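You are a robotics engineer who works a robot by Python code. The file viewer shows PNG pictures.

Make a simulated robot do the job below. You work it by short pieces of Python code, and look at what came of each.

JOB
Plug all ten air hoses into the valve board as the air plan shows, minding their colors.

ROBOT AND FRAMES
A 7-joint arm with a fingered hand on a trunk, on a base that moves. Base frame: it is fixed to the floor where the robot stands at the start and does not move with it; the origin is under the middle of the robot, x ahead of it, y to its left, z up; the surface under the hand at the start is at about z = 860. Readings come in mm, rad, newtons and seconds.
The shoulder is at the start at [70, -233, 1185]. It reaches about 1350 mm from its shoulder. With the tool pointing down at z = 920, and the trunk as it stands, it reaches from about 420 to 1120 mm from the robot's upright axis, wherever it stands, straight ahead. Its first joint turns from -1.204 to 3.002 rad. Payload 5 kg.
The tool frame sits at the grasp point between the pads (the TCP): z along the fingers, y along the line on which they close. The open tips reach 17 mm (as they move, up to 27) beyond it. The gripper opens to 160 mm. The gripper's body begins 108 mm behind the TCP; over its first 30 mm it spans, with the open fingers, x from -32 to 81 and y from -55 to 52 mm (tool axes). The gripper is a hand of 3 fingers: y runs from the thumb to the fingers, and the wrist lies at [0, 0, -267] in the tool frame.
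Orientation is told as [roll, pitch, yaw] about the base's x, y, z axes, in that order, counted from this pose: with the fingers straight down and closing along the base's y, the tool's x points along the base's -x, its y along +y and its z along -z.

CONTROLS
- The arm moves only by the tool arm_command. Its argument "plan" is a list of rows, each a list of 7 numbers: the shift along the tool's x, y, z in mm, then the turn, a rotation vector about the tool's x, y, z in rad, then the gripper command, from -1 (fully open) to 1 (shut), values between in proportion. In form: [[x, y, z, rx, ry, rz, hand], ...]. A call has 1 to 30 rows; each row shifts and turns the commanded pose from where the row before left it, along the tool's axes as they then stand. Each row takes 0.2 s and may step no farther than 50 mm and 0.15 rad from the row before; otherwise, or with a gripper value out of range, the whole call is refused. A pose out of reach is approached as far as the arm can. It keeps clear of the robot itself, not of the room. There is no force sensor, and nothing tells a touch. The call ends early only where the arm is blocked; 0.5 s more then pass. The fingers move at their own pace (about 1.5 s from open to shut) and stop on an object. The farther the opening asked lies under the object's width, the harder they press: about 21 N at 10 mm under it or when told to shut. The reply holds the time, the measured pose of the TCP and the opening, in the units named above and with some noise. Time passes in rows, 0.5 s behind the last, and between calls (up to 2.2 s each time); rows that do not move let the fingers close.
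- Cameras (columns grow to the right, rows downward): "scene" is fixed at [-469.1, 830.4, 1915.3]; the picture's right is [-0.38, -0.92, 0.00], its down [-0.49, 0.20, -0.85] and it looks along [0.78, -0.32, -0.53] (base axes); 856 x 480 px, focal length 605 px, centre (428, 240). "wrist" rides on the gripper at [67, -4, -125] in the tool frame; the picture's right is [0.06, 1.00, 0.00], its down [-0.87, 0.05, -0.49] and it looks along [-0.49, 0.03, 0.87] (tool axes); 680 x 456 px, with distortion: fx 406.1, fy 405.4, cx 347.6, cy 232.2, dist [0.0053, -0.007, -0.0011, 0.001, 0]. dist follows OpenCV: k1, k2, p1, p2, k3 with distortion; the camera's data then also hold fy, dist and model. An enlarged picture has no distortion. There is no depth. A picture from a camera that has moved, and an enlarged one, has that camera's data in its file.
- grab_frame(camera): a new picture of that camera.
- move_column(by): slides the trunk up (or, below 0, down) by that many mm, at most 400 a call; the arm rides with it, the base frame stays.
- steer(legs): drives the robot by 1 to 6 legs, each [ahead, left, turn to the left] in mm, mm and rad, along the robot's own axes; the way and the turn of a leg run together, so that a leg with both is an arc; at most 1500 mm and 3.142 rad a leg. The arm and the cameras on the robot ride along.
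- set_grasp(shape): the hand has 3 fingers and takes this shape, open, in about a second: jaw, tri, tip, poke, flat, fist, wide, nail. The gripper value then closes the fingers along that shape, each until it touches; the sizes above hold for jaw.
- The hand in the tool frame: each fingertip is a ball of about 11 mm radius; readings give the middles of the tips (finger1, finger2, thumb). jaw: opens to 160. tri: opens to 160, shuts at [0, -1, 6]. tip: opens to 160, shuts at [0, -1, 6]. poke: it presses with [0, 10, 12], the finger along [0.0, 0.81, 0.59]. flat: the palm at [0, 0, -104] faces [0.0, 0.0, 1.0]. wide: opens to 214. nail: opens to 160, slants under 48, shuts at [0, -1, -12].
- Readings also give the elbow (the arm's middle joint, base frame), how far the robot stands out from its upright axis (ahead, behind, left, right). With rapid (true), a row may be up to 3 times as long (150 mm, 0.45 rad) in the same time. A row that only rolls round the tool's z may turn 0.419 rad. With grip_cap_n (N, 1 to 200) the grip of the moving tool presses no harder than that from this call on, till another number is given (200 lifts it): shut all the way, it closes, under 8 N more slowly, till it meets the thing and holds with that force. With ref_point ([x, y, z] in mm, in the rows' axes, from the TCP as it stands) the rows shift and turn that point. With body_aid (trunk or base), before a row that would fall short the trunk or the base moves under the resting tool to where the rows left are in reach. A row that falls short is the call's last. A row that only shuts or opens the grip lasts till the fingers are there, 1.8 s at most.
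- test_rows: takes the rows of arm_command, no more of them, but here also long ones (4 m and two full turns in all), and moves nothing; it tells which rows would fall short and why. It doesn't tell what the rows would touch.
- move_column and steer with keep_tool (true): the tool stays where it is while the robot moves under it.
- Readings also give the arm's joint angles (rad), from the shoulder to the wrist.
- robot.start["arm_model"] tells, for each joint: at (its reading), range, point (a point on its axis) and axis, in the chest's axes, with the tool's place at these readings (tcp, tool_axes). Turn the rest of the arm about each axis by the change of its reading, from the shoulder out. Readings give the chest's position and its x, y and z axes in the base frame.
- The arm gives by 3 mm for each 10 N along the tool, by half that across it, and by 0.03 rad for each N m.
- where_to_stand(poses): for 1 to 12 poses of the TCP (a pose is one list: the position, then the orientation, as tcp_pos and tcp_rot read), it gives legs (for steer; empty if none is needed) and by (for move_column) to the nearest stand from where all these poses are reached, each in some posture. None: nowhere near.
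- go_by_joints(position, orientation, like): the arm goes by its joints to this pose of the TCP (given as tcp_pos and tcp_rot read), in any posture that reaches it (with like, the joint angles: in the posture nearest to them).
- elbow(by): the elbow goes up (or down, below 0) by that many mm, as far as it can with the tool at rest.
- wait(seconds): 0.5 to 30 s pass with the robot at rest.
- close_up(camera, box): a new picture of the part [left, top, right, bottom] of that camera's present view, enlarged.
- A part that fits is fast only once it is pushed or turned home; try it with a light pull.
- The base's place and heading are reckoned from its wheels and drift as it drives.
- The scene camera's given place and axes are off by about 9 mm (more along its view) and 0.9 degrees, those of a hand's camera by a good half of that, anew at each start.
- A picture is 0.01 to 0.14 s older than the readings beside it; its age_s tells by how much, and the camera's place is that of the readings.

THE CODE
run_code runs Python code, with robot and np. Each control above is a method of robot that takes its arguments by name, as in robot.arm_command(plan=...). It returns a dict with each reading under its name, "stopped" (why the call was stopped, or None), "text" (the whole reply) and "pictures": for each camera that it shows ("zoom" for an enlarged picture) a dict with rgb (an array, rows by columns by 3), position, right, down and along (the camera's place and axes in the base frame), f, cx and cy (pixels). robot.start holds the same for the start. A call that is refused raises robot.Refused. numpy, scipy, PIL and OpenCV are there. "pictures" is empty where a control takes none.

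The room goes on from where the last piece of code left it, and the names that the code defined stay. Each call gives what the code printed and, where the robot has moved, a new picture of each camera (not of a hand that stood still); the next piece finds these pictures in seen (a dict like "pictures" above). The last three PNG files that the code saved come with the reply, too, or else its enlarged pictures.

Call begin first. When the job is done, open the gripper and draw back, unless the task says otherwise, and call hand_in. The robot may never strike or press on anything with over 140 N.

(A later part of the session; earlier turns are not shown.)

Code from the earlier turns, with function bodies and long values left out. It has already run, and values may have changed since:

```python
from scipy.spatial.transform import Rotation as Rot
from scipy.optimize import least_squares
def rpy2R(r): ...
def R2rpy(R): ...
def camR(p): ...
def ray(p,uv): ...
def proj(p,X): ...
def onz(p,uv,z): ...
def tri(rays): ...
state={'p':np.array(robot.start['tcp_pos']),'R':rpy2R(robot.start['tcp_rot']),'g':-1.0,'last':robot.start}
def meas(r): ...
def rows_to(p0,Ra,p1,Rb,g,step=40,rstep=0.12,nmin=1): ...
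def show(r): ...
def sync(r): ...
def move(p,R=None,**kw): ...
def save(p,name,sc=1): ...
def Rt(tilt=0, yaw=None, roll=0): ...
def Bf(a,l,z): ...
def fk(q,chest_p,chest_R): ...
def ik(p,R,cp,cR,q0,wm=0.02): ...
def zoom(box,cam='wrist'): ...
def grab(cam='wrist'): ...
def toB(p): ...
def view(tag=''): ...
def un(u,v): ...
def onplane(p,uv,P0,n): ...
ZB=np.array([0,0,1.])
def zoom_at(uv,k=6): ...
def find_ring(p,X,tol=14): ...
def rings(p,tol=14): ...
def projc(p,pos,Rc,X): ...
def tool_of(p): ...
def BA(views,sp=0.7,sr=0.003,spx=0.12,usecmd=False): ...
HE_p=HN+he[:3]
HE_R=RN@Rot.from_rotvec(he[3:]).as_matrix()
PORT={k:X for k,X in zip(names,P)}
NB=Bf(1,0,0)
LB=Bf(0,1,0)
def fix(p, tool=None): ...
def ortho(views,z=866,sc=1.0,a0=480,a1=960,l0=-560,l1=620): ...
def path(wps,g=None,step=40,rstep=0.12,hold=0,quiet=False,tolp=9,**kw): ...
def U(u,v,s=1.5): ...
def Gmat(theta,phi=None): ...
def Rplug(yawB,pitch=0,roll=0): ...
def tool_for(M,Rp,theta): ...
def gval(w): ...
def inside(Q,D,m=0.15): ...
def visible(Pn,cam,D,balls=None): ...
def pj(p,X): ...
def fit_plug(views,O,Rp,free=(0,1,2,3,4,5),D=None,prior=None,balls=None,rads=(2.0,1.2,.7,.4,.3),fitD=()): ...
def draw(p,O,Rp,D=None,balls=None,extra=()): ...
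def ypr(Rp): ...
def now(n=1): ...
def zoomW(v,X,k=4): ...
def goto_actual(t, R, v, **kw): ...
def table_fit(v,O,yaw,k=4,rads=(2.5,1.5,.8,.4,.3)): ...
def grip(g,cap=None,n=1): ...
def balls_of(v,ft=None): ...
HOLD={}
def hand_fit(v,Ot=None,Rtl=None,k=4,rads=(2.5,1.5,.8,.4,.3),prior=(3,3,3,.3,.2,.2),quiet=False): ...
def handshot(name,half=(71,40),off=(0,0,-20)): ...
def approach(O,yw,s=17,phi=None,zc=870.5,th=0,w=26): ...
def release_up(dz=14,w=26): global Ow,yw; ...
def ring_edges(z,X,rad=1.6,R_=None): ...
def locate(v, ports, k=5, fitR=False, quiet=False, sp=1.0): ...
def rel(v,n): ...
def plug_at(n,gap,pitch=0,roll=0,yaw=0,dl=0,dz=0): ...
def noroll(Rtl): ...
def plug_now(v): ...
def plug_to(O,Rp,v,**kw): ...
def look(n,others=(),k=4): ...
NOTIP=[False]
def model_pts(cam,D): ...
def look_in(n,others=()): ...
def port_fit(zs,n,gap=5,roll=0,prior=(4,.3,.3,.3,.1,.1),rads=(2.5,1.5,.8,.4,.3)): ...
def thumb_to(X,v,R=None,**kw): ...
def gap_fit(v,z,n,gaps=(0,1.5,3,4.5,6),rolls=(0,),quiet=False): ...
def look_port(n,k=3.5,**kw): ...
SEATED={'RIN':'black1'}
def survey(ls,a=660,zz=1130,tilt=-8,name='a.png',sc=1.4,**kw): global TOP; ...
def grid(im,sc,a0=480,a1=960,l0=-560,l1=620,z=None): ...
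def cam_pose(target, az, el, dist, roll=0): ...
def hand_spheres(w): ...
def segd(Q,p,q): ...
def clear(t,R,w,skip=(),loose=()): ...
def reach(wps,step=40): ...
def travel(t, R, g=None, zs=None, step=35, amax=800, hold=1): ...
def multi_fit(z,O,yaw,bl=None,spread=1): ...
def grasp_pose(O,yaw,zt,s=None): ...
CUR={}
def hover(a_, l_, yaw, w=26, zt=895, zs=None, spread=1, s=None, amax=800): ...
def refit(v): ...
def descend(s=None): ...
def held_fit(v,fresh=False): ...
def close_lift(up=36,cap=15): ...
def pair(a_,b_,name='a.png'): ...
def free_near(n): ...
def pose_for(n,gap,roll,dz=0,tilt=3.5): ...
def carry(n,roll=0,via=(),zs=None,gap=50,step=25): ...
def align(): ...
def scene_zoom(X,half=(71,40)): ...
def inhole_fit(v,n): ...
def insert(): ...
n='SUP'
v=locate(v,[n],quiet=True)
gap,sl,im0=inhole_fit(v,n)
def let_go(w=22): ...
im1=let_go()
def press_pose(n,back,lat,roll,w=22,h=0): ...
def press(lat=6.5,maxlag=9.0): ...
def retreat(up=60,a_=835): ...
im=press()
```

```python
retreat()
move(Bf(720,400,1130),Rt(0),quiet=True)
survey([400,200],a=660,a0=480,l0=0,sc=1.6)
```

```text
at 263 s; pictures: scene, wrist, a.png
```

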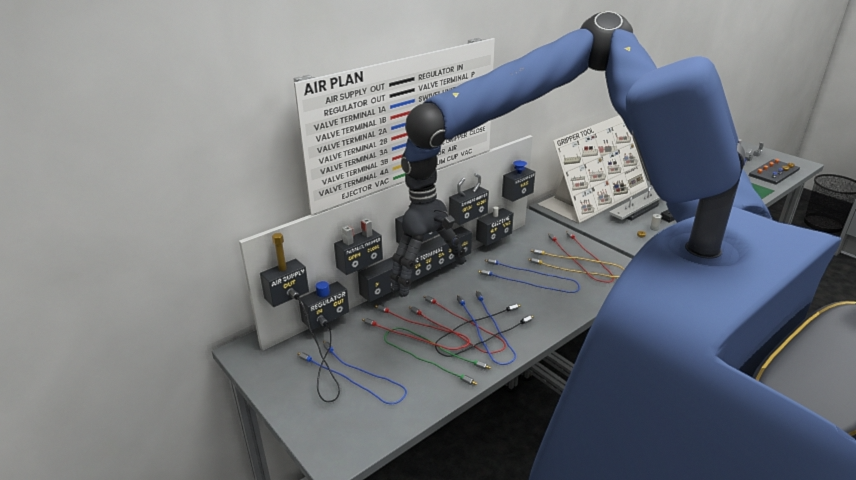

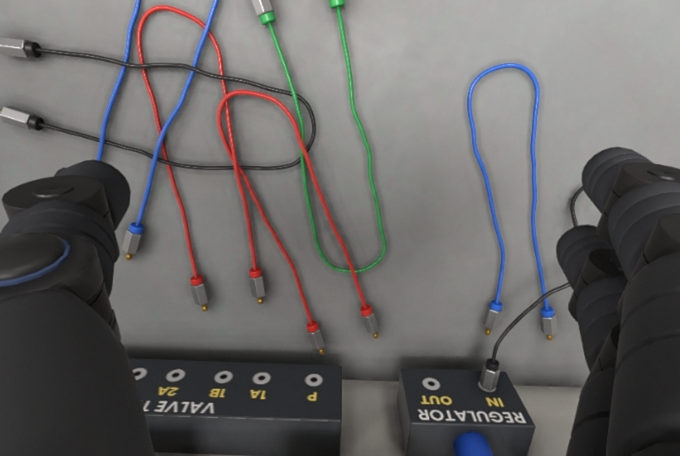

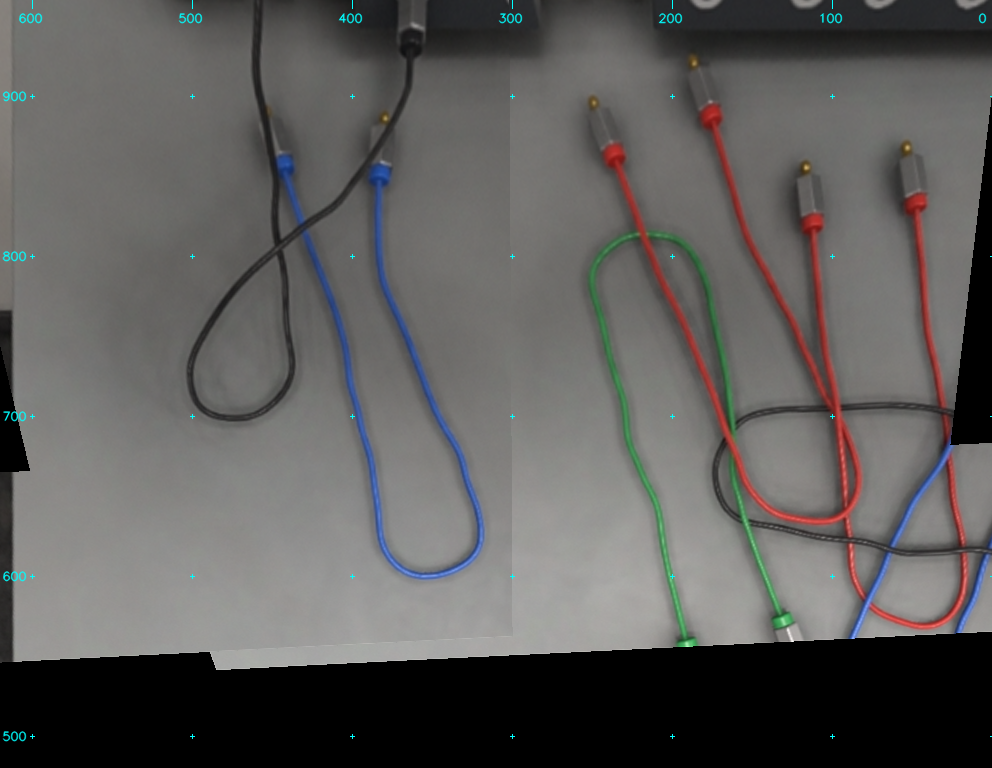

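```python
move(Bf(680,0,1100),Rt(0),quiet=True)
r=robot.move_column(by=80,keep_tool=True);r=robot.arm_command(plan=[[0,0,0,0,0,0,state['g']]]);sync(r);print(toB(state['p']),r['trunk travel left (down, up)'])
TOP=[]
for a_,l_,tl in ((600,-100,-3),(720,-100,0),(720,-420,0),(620,-400,0)):
    if reach([(Bf(a_,l_,1100),Rt(tl))]):
        move(Bf(a_,l_,1100),Rt(tl),hold=1);TOP.append(now())
kw=dict(a0=470,a1=960,l0=-680,l1=120)
save(grid(ortho(TOP,sc=1.5,**kw),1.5,**kw),'a.png')
```

```text
[ 676.51    3.17 1100.1 ] [-837.0, 103.0]
t 268.5 B [ 601.42 -101.13 1100.3 ] w 159.2 err [ 1.42 -1.13  0.3 ] [ 2.  1. -1.] q [2.131, 0.969, -2.276, 2.173, -1.236, 0.168, 1.121]
t 270.2 B [ 722.28 -103.89 1099.4 ] w 159.2 err [ 2.28 -3.89 -0.6 ] [-2. -0.  2.] q [2.068, 0.853, -2.26, 1.918, -1.187, 0.194, 0.997]
t 272.5 B [ 721.72 -418.72 1102.  ] w 159.2 err [1.72 1.28 2.  ] [-2. -0.  2.] q [2.138, 1.152, -2.353, 1.559, -1.318, 0.215, 0.353]
t 273.8 B [ 619.58 -401.44 1100.8 ] w 159.2 err [-0.42 -1.44  0.8 ] [-1. -5.  1.] q [2.271, 1.344, -2.365, 1.817, -1.428, 0.106, 0.426]
at 274 s; pictures: scene, wrist, a.png
```

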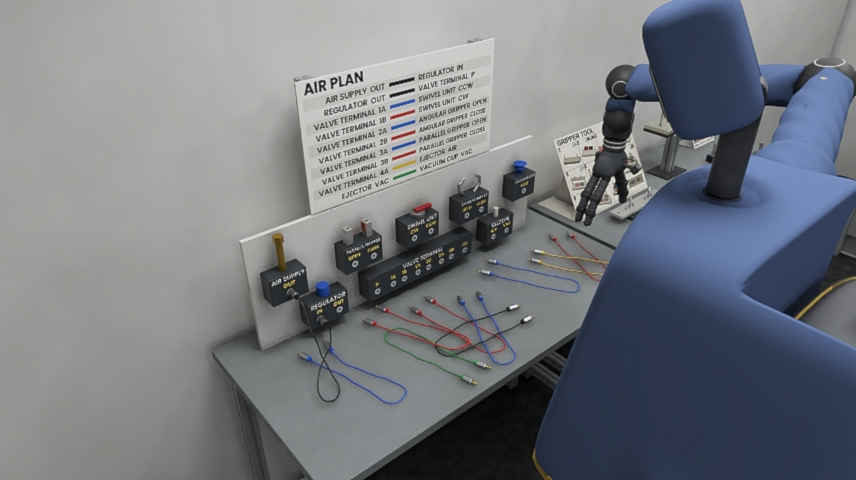

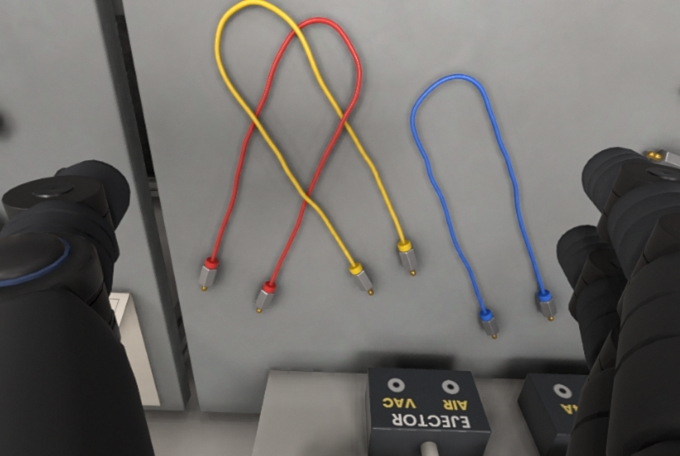

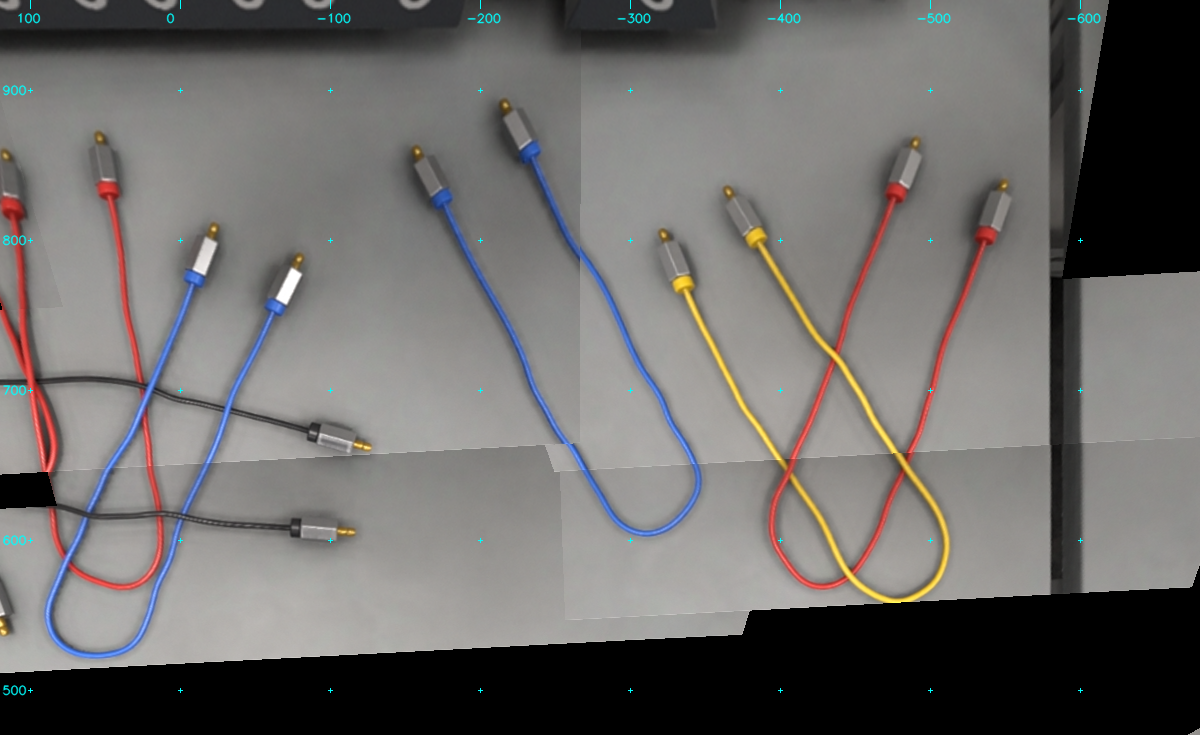

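```python
im0=hover(852,-162,28,zs=1000);save(im0,'a.png')
```

```text
clear at grasp {'blocks': 37.7}
plug [ 850.28 -161.1   867.4 ] [28.06  0.   -0.7 ] {'n': 133, 'med': 0.076, 'inl': 0.71}
at 278 s; pictures: scene, wrist, a.png
```

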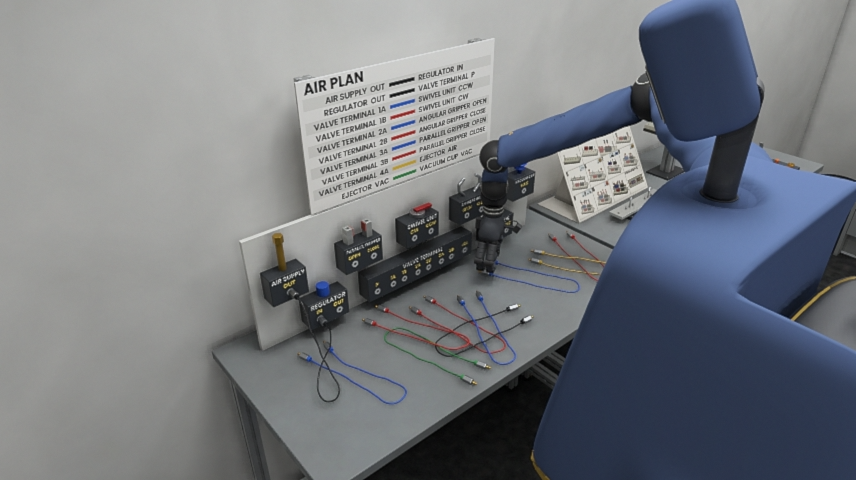

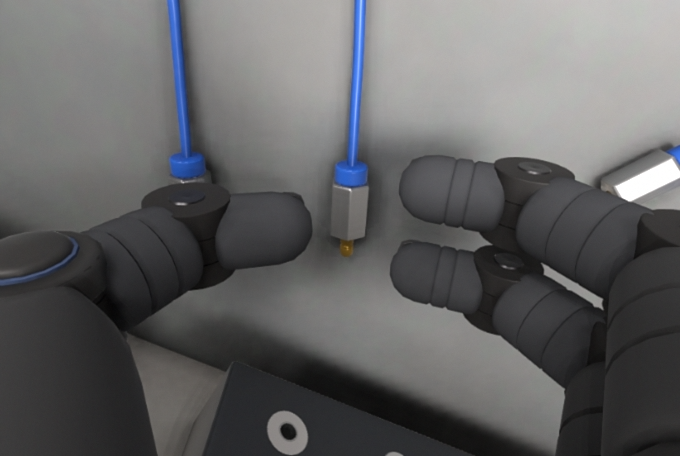

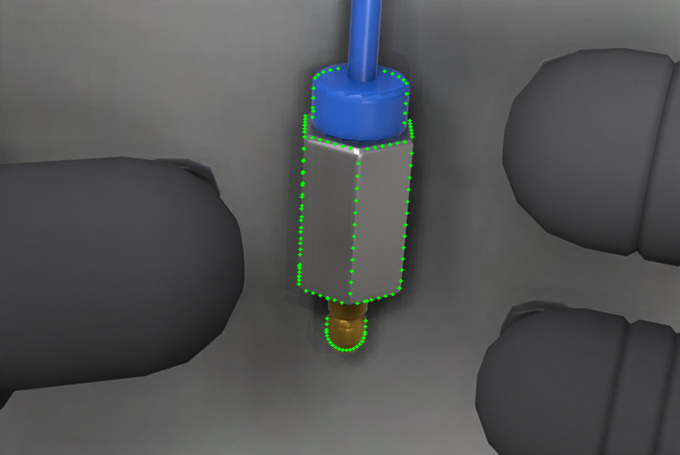

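```python
state['g']=gval(23)
im0=descend();im1=close_lift()
if HOLD['q']['inl']>.7 and HOLD['q']['n']>50:
    carry('3A');im1=align()
pair(im0,im1)
```

```text
down: O in tool [-23.64  -1.27  -8.75] tcp z 858.7 {'n': 128, 'med': 0.07, 'inl': 0.75}
down: O in tool [-25.95  -0.97  -9.06] tcp z 858.1 {'n': 129, 'med': 0.062, 'inl': 0.8}
held O [-26.91  -1.65  -1.8 ] phi 5.1 lean 4.6 {'n': 71, 'med': 0.038, 'inl': 0.9} w 0.3
[[15.1, 4.0, -13.3], [-14.4, 12.2, -9.8], [-0.3, -14.9, -11.9]]
clear at detent {'blocks': 9.6} open {'blocks': 10.3}
locate [('3A', 90), ('3B', 90)] d [ 0.54  0.29 -0.78] [ 1.15 -8.87 -0.64] R 9.068 res 0.021
held O [-26.45  -1.69  -2.49] phi 5.3 lean 4.5 {'n': 72, 'med': 0.036, 'inl': 0.86} w 0.3
  tip-port [-46.77   0.89  15.28] ypr [-0.18  0.67  0.05] tool tilt 5.2
held O [-26.36  -1.73  -2.59] phi 5.2 lean 4.6 {'n': 72, 'med': 0.025, 'inl': 0.92} w 0.3
  tip-port [-13.49  -1.41  -1.07] ypr [-0.03  0.09 -0.19] tool tilt 4.7
held O [-26.21  -1.74  -2.76] phi 5.2 lean 4.7 {'n': 70, 'med': 0.039, 'inl': 0.87} w 0.3
  tip-port [-5.04 -0.66  0.05] ypr [ 0.02 -0.2  -0.07] tool tilt 4.5
at 289 s; pictures: scene, wrist, a.png
```

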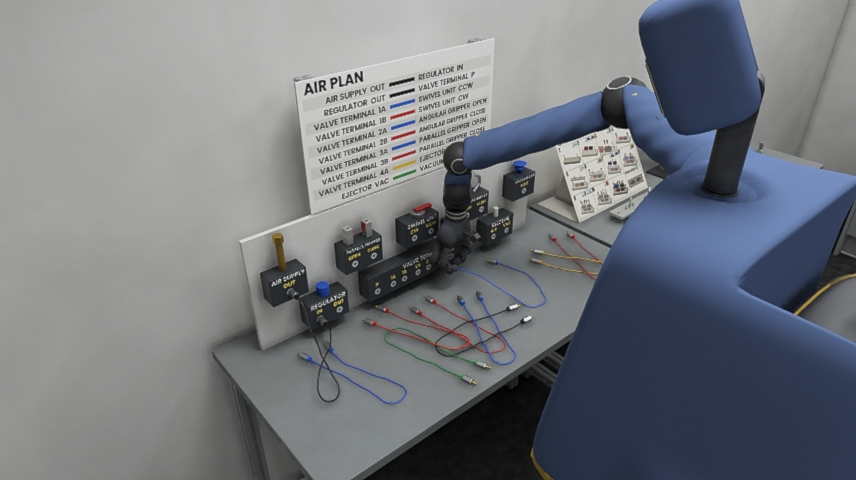

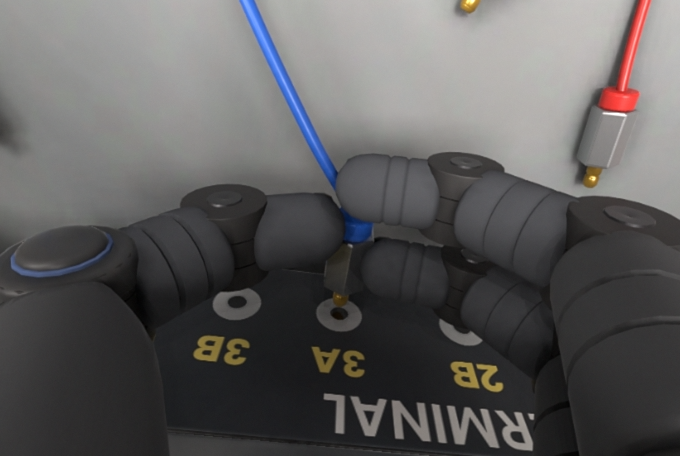

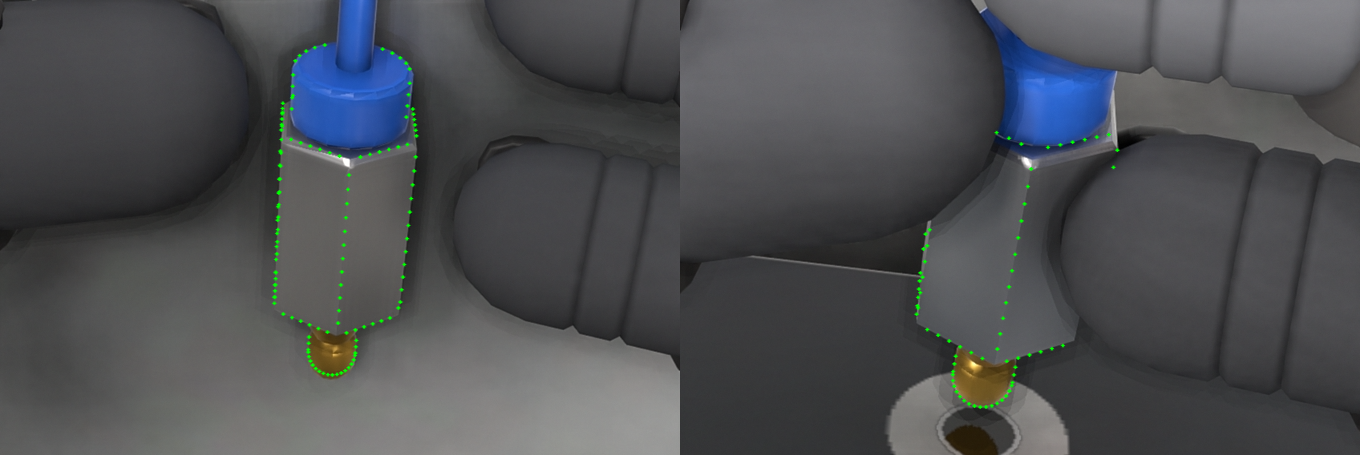

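```python
v=now();v2=locate(v,['3A','3B'],fitR=True);rel(v2,'3A')
v3=locate(v,['3A','3B']);rel(v3,'3A');rel(v,'3A')
```

```text
locate [('3A', 81), ('3B', 75)] d [-0.08 -0.   -0.07] [ 3.02 -9.47 -1.02] R 9.015 res 0.025
  tip-port [-5.01 -0.66 -0.  ] ypr [ 0.   -0.02 -0.08] tool tilt 4.6
locate [('3A', 81), ('3B', 75)] d [-0.12 -0.    0.09] [ 2.2  -6.47 -0.98] R 9.036 res 0.024
  tip-port [-5.04 -0.66  0.05] ypr [ 0.   -0.2  -0.08] tool tilt 4.5
  tip-port [-4.89 -0.62 -0.31] ypr [ 0.06 -0.59 -0.09] tool tilt 4.1
at 289 s; pictures: 624_zoom.png, 625_zoom.png, 626_zoom.png
```

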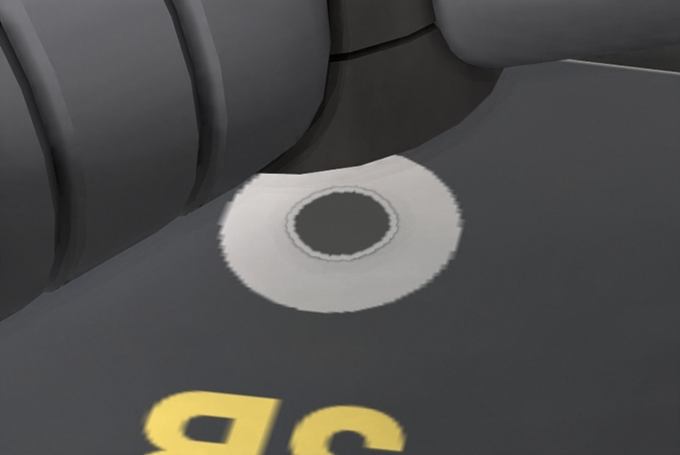

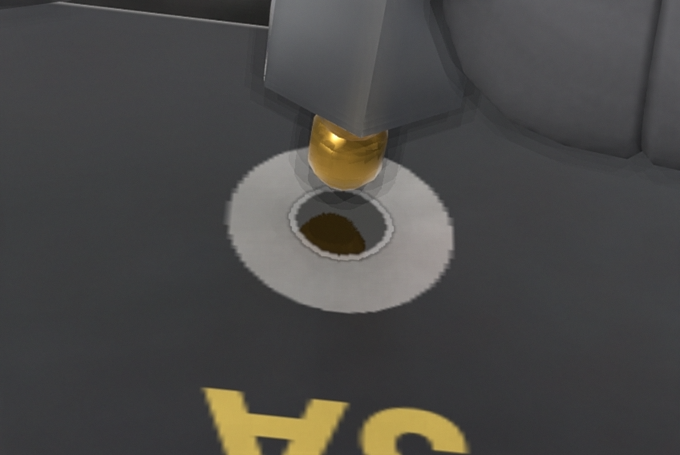

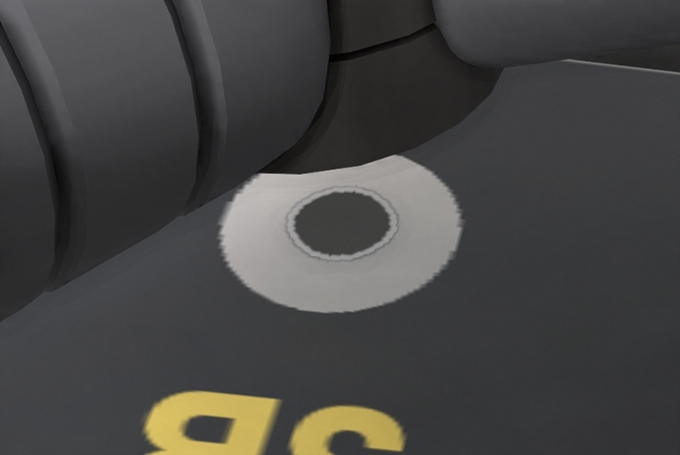

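```python
TERM=('P','1A','1B','2A','2B','3A','3B','4A')
def locate(v,ports,k=5,quiet=False,sp=1.0):
    zs=[]
    for n in ports:
        uv=pj(v,PORT[n])[0]
        if 20<uv[0]<660 and 15<uv[1]<440: zs.append((n,zoom_at(uv,k)))
    t,R=v['t'].copy(),v['R'].copy();rr=lambda n: 9.02 if n in TERM else 9.09
    x=np.zeros(6)
    for rad in (3.0,1.5,.7):
        obs=[]
        for n,z in zs:
            e=ring_edges(fix(z,(t,R)),PORT[n],rad,rr(n))
            if len(e)>=25: obs.append((n,z,e))
        if not obs: print('no ring');return v
        def res(x):
            t2=v['t']+x[:3];R2=Rot.from_rotvec(x[3:6]/1000).as_matrix()@v['R'];out=[]
            pos=t2+R2@HE_p;Rc=R2@HE_R
            for n,z,e in obs:
                d=np.c_[(e[:,0]-z['cx'])/z['f'],(e[:,1]-z['cy'])/z['f'],np.ones(len(e))]@Rc.T
                Q=pos+d*(((PORT[n]-pos)@NB)/(d@NB))[:,None]
                out.append(np.linalg.norm(Q-PORT[n],axis=1)-rr(n))
            return np.concatenate(out)
        w=1.
        for c_ in (.5,.2,.08,.08):
            x=least_squares(lambda x:np.r_[res(x)*w/.15,x[:3]/sp,x[3:]/1.5],x).x
            w=1/np.sqrt(1+(res(x)/c_)**2)
        t=v['t']+x[:3];R=Rot.from_rotvec(x[3:6]/1000).as_matrix()@v['R']
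    m=np.median(np.abs(res(x)))
    if not quiet or m>.06 or np.abs(x[:3]).max()>2.5: print('locate',[(o[0],len(o[2])) for o in obs],'d',toB(x[:3]),x[3:6],'res %.3f'%m)
    return fix(v,(t,R))
v=locate(now(),['3A','3B']);CUR.update(v=v,e=rel(v,'3A'))
def seat():
    im0=insert()
    if CUR['gap']>7.2: print('NOT IN');return im0,im0
    if CUR['gap']>5.4:
        move(state['p']+NB*1.5,hold=1,quiet=True);CUR['v']=locate(now(),[CUR['n']],quiet=True)
    im0=let_go()
    if CUR['gap']>7.5: print('SLID OUT');return im0,im0
    return im0,press()
pair(*seat());print(SEATED)
```

```text
locate [('3A', 81), ('3B', 75)] d [-0.05 -0.03  0.21] [ 0.82 -1.22 -0.66] res 0.038
  tip-port [-4.94 -0.67 -0.04] ypr [ 0.02 -0.51 -0.07] tool tilt 4.1
  hex front [-7.9   0.14  0.01] slid -0.3 {'n': 46, 'med': 0.033, 'inl': 0.87} lag [-0.2   0.13 -0.48]
  hex front [-5.81  0.1   0.43] slid -1.1 {'n': 45, 'med': 0.032, 'inl': 0.84} lag [ 2.3   0.31 -0.95]
3A hex front [-5.42  0.3   0.42] ypr [-1.78 -0.07 -0.69] {'n': 106, 'med': 0.043, 'inl': 0.75} tool [886.91 -52.3  916.21] lag [-1.25 -0.8  -1.86]
clear at home {'blocks': 25.4}
3A hex front [-6.21 -0.42  0.37] ypr [ 1.55  1.58 -0.38] {'n': 103, 'med': 0.057, 'inl': 0.79} tool [855.39 -69.   907.13] lag [-0.66 -0.39 -1.45]
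ball [-48.04   6.14  -0.  ]
3A hex front [-5.87 -0.16  0.36] ypr [ 0.59  0.77 -4.08] {'n': 96, 'med': 0.069, 'inl': 0.82} tool [862.53 -68.13 904.6 ] lag [ 4.74 -1.26  1.08]
3A hex front [-2.38 -0.16  0.35] ypr [ 0.51  0.67 -4.02] {'n': 94, 'med': 0.055, 'inl': 0.89} tool [865.93 -67.57 904.77] lag [ 3.34 -1.82  0.91]
3A hex front [-2.25 -0.11  0.36] ypr [ 0.4   0.09 -4.26] {'n': 94, 'med': 0.05, 'inl': 0.89} tool [866.05 -67.36 905.36] lag [ 5.22 -2.03  0.32]
3A hex front [-2.23 -0.12  0.36] ypr [ 0.51  0.13 -4.33] {'n': 95, 'med': 0.06, 'inl': 0.89} tool [866.38 -67.68 905.05] lag [ 6.89 -1.71  0.63]
STOPPED [865.87 -66.57 904.8 ] [875.27 -69.39 905.68] time_s: 300.2
tcp_pos: [847.0, 191.7, 904.8]
tcp_rot: [-0.001, -0.033, 0.322]
width: 22.3
shape: nail
fingertips: [[15.3, 21.9, -11.4], [-14.8, 21.9, -11.4], [-0.1, -23.5, -13.1]]
joint angles: [1.616, 0.663, -2.044, 1.435, -1.11, 0.066, 0.768]
elbow: [598.5, -121.2, 1444.0]
joints allow a turn about the tool's z of: [2.269, -4.014]
trunk travel left (down, up): [-831.0, 109.0]
robot x, y, heading: [-75.5, 245.0, 0.302]
stands out: [917.0, 280.0, 280.0, 658.0]
chest position: [-70.6, 241.9, 1441.1]
chest axes: [[0.9538, 0.3003, -0.002], [-0.3003, 0.9538, 0.0039], [0.003, -0.0031, 1.0]]
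Traceback (most recent call last):
  File "code59", line 40, in seat
    return im0,press()
               ~~~~~^^
  File "code53", line 22, in press
    move(state['p']+NB*2,hold=1,quiet=True)
    ~~~~^^^^^^^^^^^^^^^^^^^^^^^^^^^^^^^^^^^
  File "code3", line 35, in move
    def move(p,R=None,**kw): return path([(p,R)],**kw)
                                    ~~~~^^^^^^^^^^^^^^
  File "code14", line 19, in path
    raise RuntimeError('stopped')
RuntimeError: stopped
at 300 s; pictures: scene, wrist, 664_zoom.png, 667_zoom.png, 668_zoom.png
```

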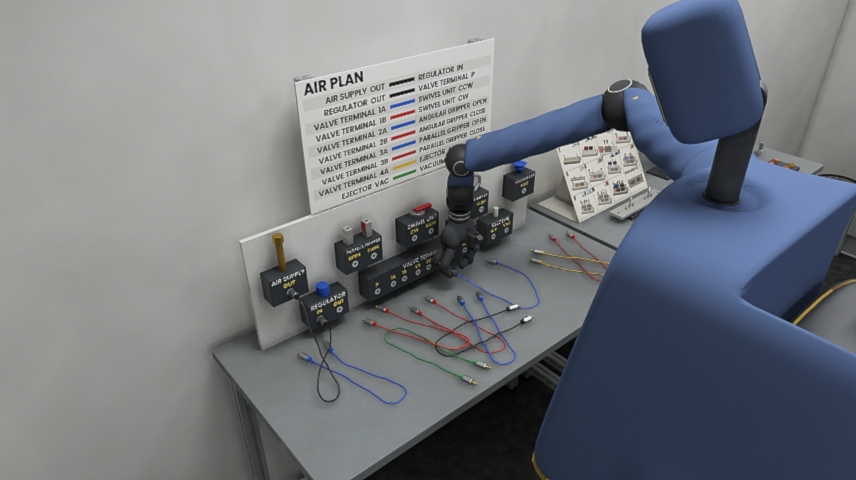

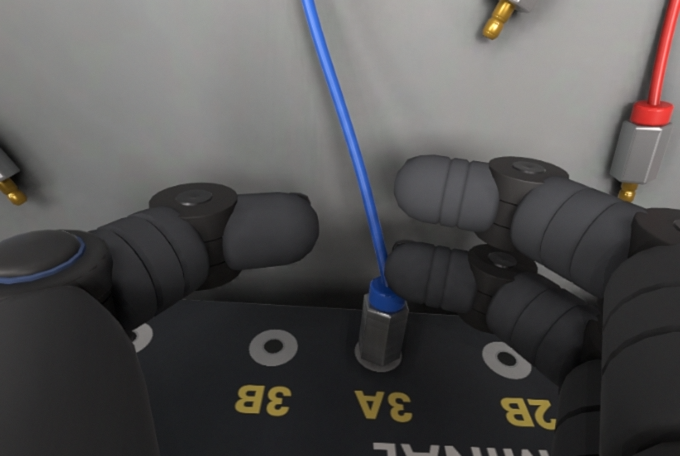

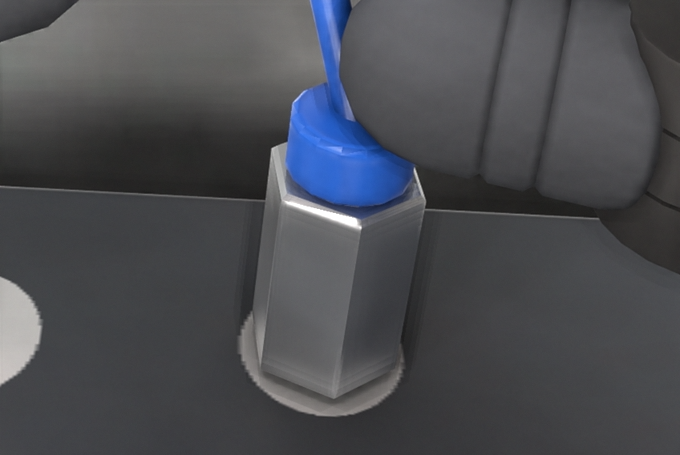

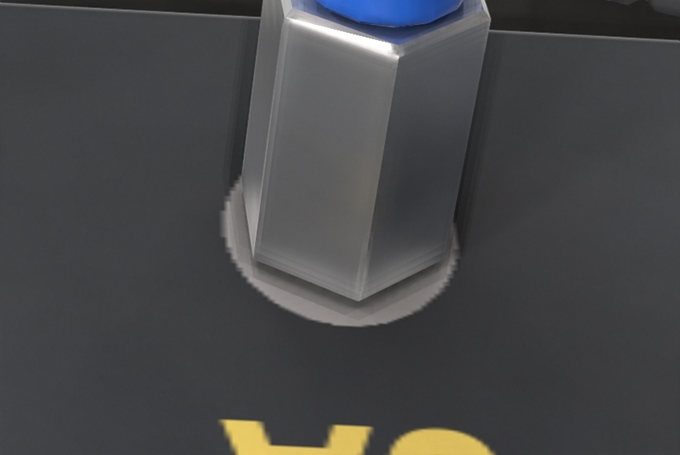

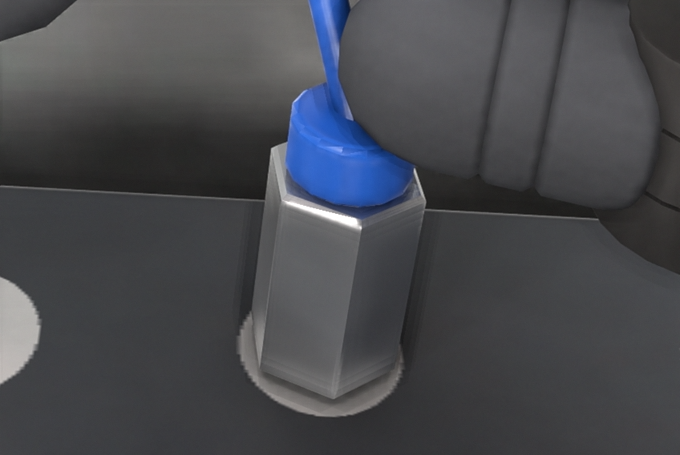

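```python
state['p']=Bf(875.27,-69.39,905.68)
move(state['p']-NB*14,step=6,hold=1,tolp=15)
v,im,gap=look_port('3A',gaps=(.7,2.5,5),rolls=(0,30));CUR.update(v=v,gap=gap)
move(state['p']+LB*9-NB*2,step=6,hold=1)
v,im1,gap=look_port('3A',gaps=(.7,2.5,5),rolls=(0,30));CUR.update(v=v,gap=gap);pair(im,im1)
```

```text
t 301.3 B [863.4  -69.15 906.4 ] w 21.3 err [2.13 0.24 0.72] [  1.  -2. -18.] q [1.618, 0.677, -2.035, 1.459, -1.117, 0.054, 0.794]
3A hex front [-2.09 -0.32  0.36] ypr [ 2.7  -1.1  -3.23] {'n': 94, 'med': 0.048, 'inl': 0.86} tool [863.88 -68.19 906.45] lag [-2.61 -1.2  -0.77]
t 302.5 B [859.45 -59.88 905.4 ] w 21.3 err [ 0.18  0.51 -0.28] [ -0.   1. -22.] q [1.616, 0.67, -2.03, 1.468, -1.124, 0.049, 0.81]
3A hex front [-1.81 -0.31  0.41] ypr [ 2.47  1.69 -3.13] {'n': 109, 'med': 0.053, 'inl': 0.74} tool [861.11 -59.95 905.96] lag [-1.84 -0.44 -0.28]
at 302 s; pictures: scene, wrist, a.png
```

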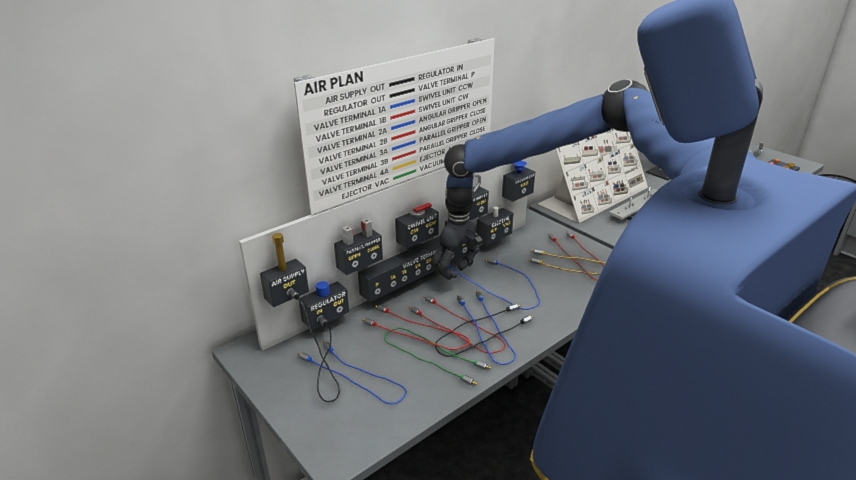

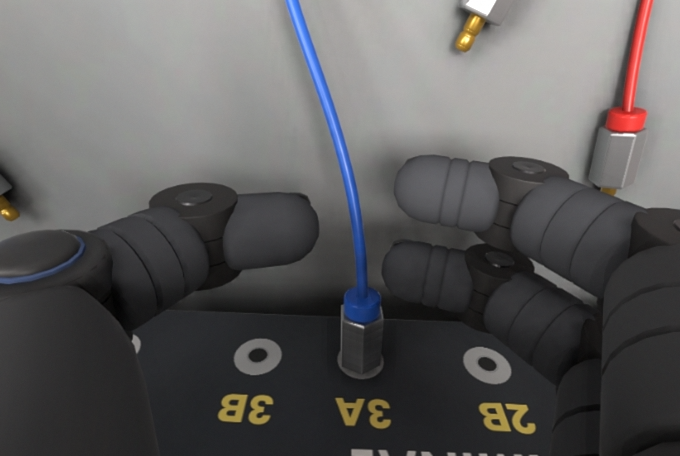

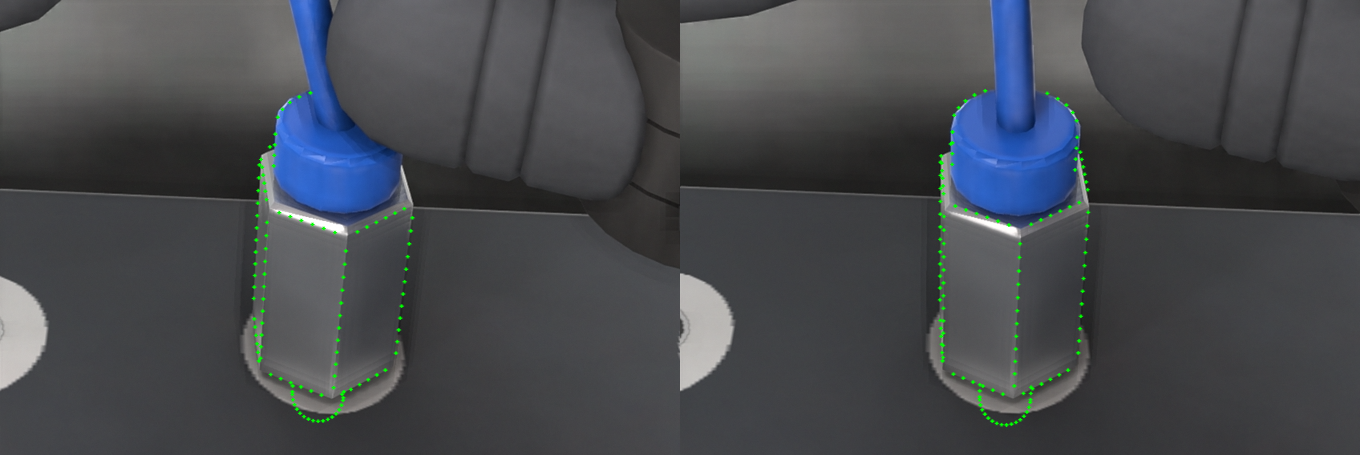

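```python
def resync():
    v=now();state['p']=v['t'].copy();state['R']=v['R'].copy()
resync();CUR['roll']=0
retreat()
def check(n,views=((45,35,250),(-45,35,250)),others=None,show=True):
    zs=[]
    for az,el,dist in views:
        t,R=cam_pose(PORT[n]-NB*15,az,el,dist)
        if not reach([(t,R)]): continue
        move(t,R,hold=2,quiet=True,g=gval(60));v=now();v=locate(v,[n]+free_near(n),quiet=True);zs.append(zoomW(v,PORT[n]-NB*15,6))
    best=None;NOTIP[0]=True
    try:
        for ro in (0,15,30,45):
            O,Rp,D,q=fit_plug(zs,PORT[n]-NB*1.2,Rplug(0,0,ro),rads=(2,1.2,.7,.4,.3),prior=(3,1,1,.5,.05,.05))
            if best is None or q['n']*q['inl']>best[0]: best=(q['n']*q['inl'],O,Rp,q)
    finally: NOTIP[0]=False
    _,O,Rp,q=best;print('CHECK',n,toB(O-PORT[n]),ypr(Rp),q,'rear',toB(O-Rp[:,0]*29.83-PORT[n]))
    return [draw(z,O,Rp)[::-1,::-1] for z in zs]
ims=check('3A');pair(*ims)
```

```text
CHECK 3A [-1.1  -0.32 -0.18] [ 2.21  1.74 57.09] {'n': 217, 'med': 0.087, 'inl': 0.74} rear [-30.9   -1.47  -1.09]
at 310 s; pictures: scene, wrist, a.png
```

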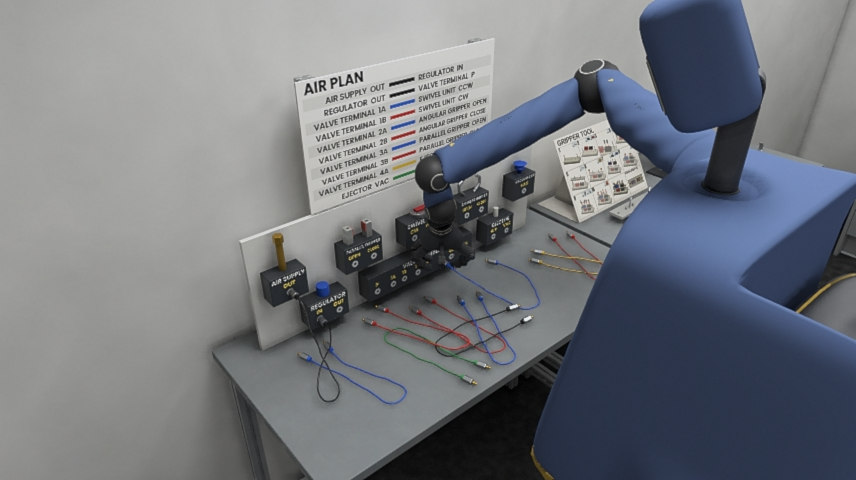

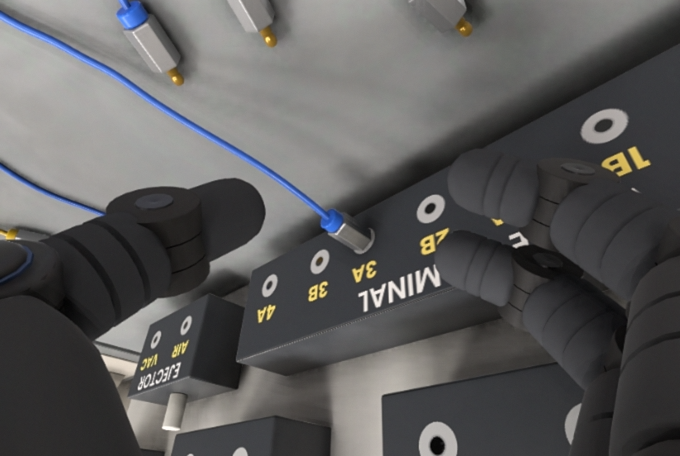

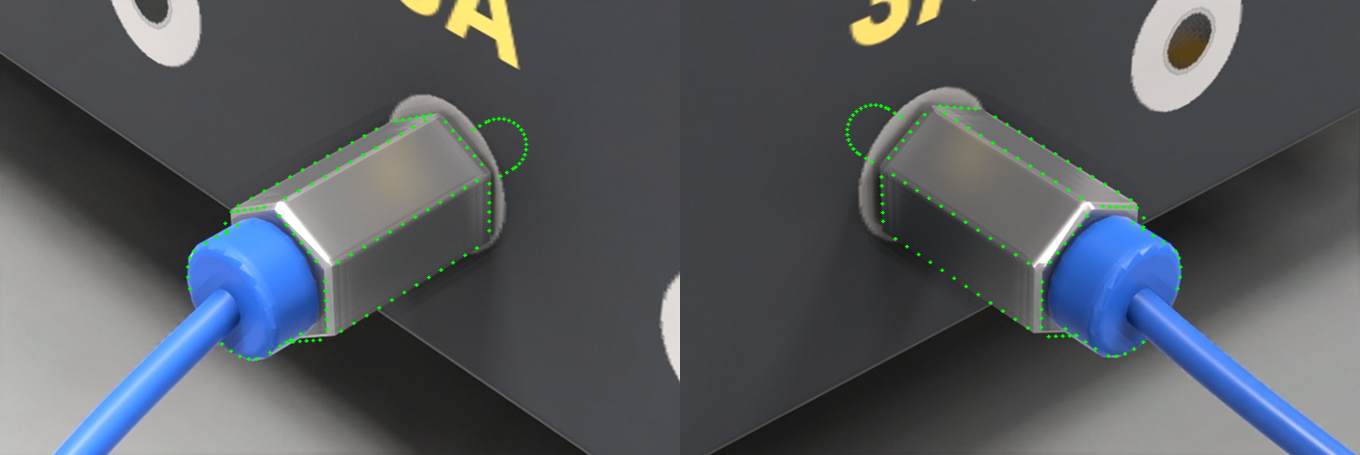

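```python
def to_press(n,roll=0,lat=6.5,back=45):
    t,R=press_pose(n,back+4,lat+13,roll);Rp=Rplug(0,0,roll)
    t0=t+Rp[:,2]*40-NB*10
    b=toB(state['p'])
    path([(Bf(min(b[0],830),b[1],max(b[2],toB(t0)[2])),None),(t0,R)],g=gval(22),hold=3,quiet=True,step=30)
    v=now();goto_actual(t,R,v,step=12,hold=1,quiet=True)
    v=locate(now(),[n],quiet=True);goto_actual(*press_pose(n,back,lat,roll),v,step=5,hold=1,quiet=True)
    v,im,gap=look_port(n,gaps=(.7,2.5,5),rolls=(0,30));CUR.update(v=v,gap=gap,n=n,roll=roll);return im
to_press('3A');v=CUR['v'];n='3A'
b=(PORT[n]-(v['t']+v['R']@np.array([-15,21.7,-11.8])))@NB;print(b)
move(state['p']+NB*(b-41+6),step=2.5,hold=1,quiet=True,tolp=14);v,im,gap=look_port(n,gaps=(.7,2.5),rolls=(0,))
p0=state['p'].copy()
for d in (LB*2.5,-LB*3,ZB*3,-ZB*3,LB*0):
    move(p0+d,hold=1,quiet=True,tolp=14);v,im,gap=look_port(n,gaps=(.7,2.5),rolls=(0,))
move(p0-NB*12,step=6,hold=1,quiet=True);v,im1,gap=look_port(n,gaps=(.7,2.5),rolls=(0,));pair(im,im1)
```

```text
3A hex front [-1.38 -0.38  1.16] ypr [ 2.5   4.   -3.24] {'n': 104, 'med': 0.064, 'inl': 0.87} tool [857.37 -68.73 906.95] lag [-1.57  0.6  -0.47]
46.11323365281173
3A hex front [-1.73 -0.34  0.42] ypr [ 2.16  1.76 -3.36] {'n': 94, 'med': 0.038, 'inl': 0.87} tool [865.02 -68.25 906.95] lag [ 1.9   0.11 -0.48]
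3A hex front [-1.76  0.05  0.37] ypr [-0.38 -1.96 -3.86] {'n': 95, 'med': 0.04, 'inl': 0.87} tool [865.57 -65.74 906.97] lag [ 1.35  0.1  -0.49]
3A hex front [-1.38 -0.22  0.39] ypr [ 1.4   1.08 -3.6 ] {'n': 95, 'med': 0.037, 'inl': 0.85} tool [865.69 -70.05 907.75] lag [ 1.22 -1.09 -1.28]
3A hex front [-1.32 -0.29  0.39] ypr [ 1.96  0.43 -3.05] {'n': 94, 'med': 0.046, 'inl': 0.86} tool [865.05 -68.22 908.63] lag [1.86 0.08 0.85]
3A hex front [-1.78 -0.29  0.41] ypr [ 1.87  2.43 -4.61] {'n': 91, 'med': 0.038, 'inl': 0.9} tool [865.3  -66.71 904.32] lag [ 1.61 -1.42 -0.85]
3A hex front [-2.1  -0.28  0.36] ypr [ 2.03 -0.71 -4.67] {'n': 95, 'med': 0.051, 'inl': 0.88} tool [865.19 -67.47 906.09] lag [ 1.73 -0.67  0.38]
3A hex front [-2.08 -0.32  0.36] ypr [ 2.17 -0.98 -4.29] {'n': 107, 'med': 0.065, 'inl': 0.79} tool [856.84 -68.34 905.81] lag [-1.92  0.2   0.66]
at 321 s; pictures: scene, wrist, a.png
```

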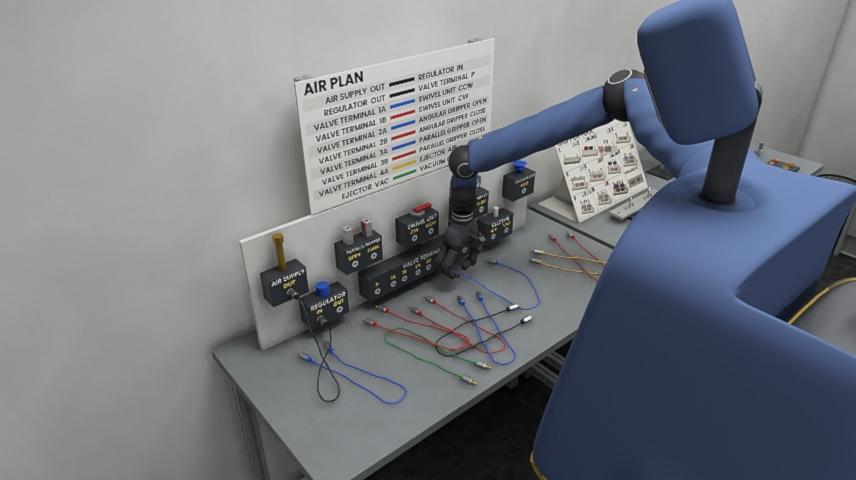

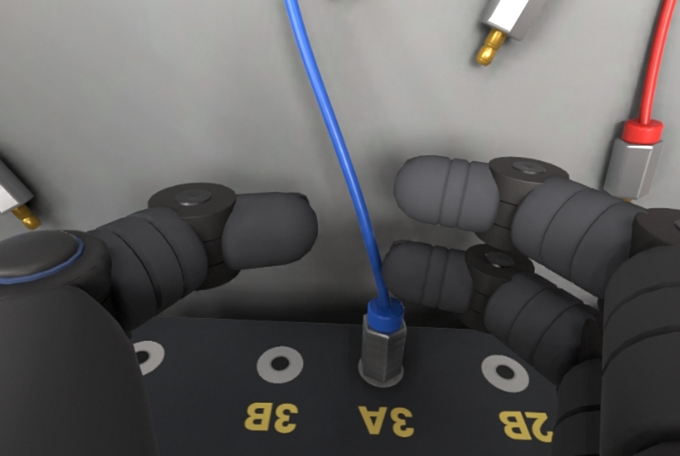

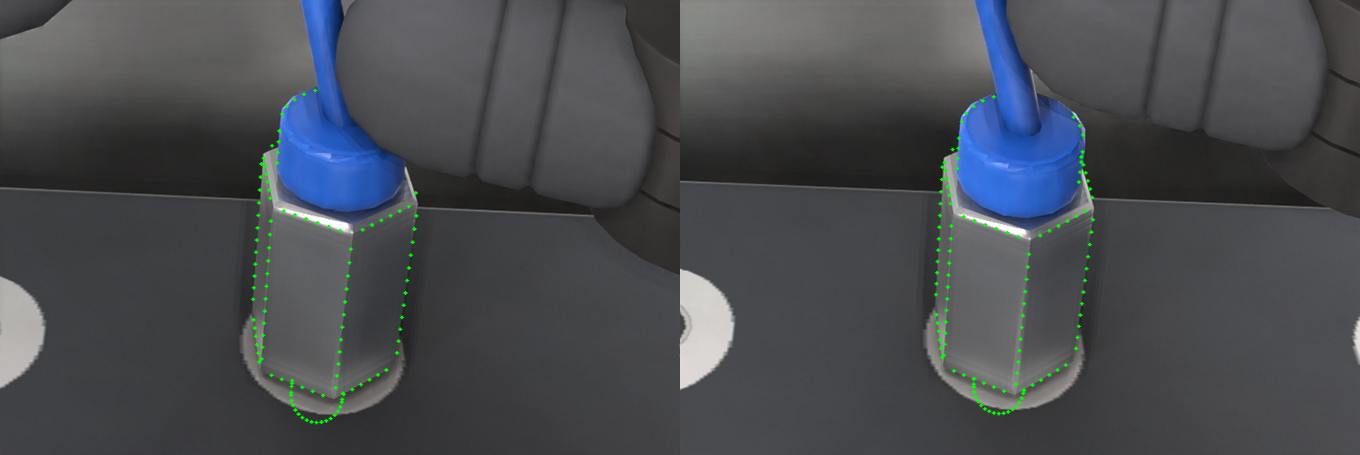

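```python
def tug(n,roll=0):
    Rp=Rplug(0,0,roll);R=Rp@Gmat(5,0).T
    tt=lambda s: PORT[n]-NB*s-R@np.array([0,-1,-11.])
    v=CUR['v'];goto_actual(tt(62),R,v,step=6,hold=1,quiet=True)
    v=locate(now(),[n],quiet=True);print(clear(tt(31),R,22,skip=[n]));goto_actual(tt(31),R,v,step=8,hold=1,quiet=True)
    grip(1.0,cap=4);grip(1.0,n=4)
    v,im0,g0=look_port(n,gaps=(.7,2.5,5),rolls=(0,))
    move(state['p']-NB*6,step=1.5,hold=1,quiet=True)
    v,im1,g1=look_port(n,gaps=(.7,2.5,5),rolls=(0,))
    grip(gval(22),cap=200,n=2)
    v,im2,g2=look_port(n,gaps=(.7,2.5,5),rolls=(0,));CUR.update(v=v,gap=g2)
    return im0,im1
CUR['v']=v
pair(*tug('3A'))
```

```text
{'blocks': 4.8}
grip w 7.4 [[15.2, 9.3, -12.5], [-15.1, 13.7, -12.4], [0.3, -18.8, -13.3]] [888.05 -51.33 911.  ]
grip w 5.6 [[15.1, 7.6, -12.4], [-15.7, 13.5, -11.5], [0.1, -18.0, -13.1]] [888.08 -51.23 911.2 ]
locate [('3A', 35)] d [ 0.66 -0.23  2.19] [ 0.   -0.03 -0.05] res 0.252
3A hex front [-0.85 -0.2   2.78] ypr [-0.72  2.34 -5.7 ] {'n': 75, 'med': 0.036, 'inl': 0.79} tool [888.89 -51.37 912.97] lag [-1.99 -0.07 -3.62]
3A hex front [-2.67 -0.11  0.98] ypr [ 0.36  0.53 -5.27] {'n': 74, 'med': 0.046, 'inl': 0.82} tool [881.55 -50.73 910.66] lag [-0.65 -0.7  -1.31]
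grip w 20.8 [[15.4, 21.5, -12.5], [-15.5, 22.8, -10.3], [0.6, -21.8, -12.7]] [881.4  -51.16 910.2 ]
3A hex front [-1.79 -0.09  0.42] ypr [ 0.77  2.73 -5.68] {'n': 109, 'med': 0.034, 'inl': 0.74} tool [882.05 -51.15 909.97] lag [-1.14 -0.28 -0.62]
at 328 s; pictures: scene, wrist, a.png
```

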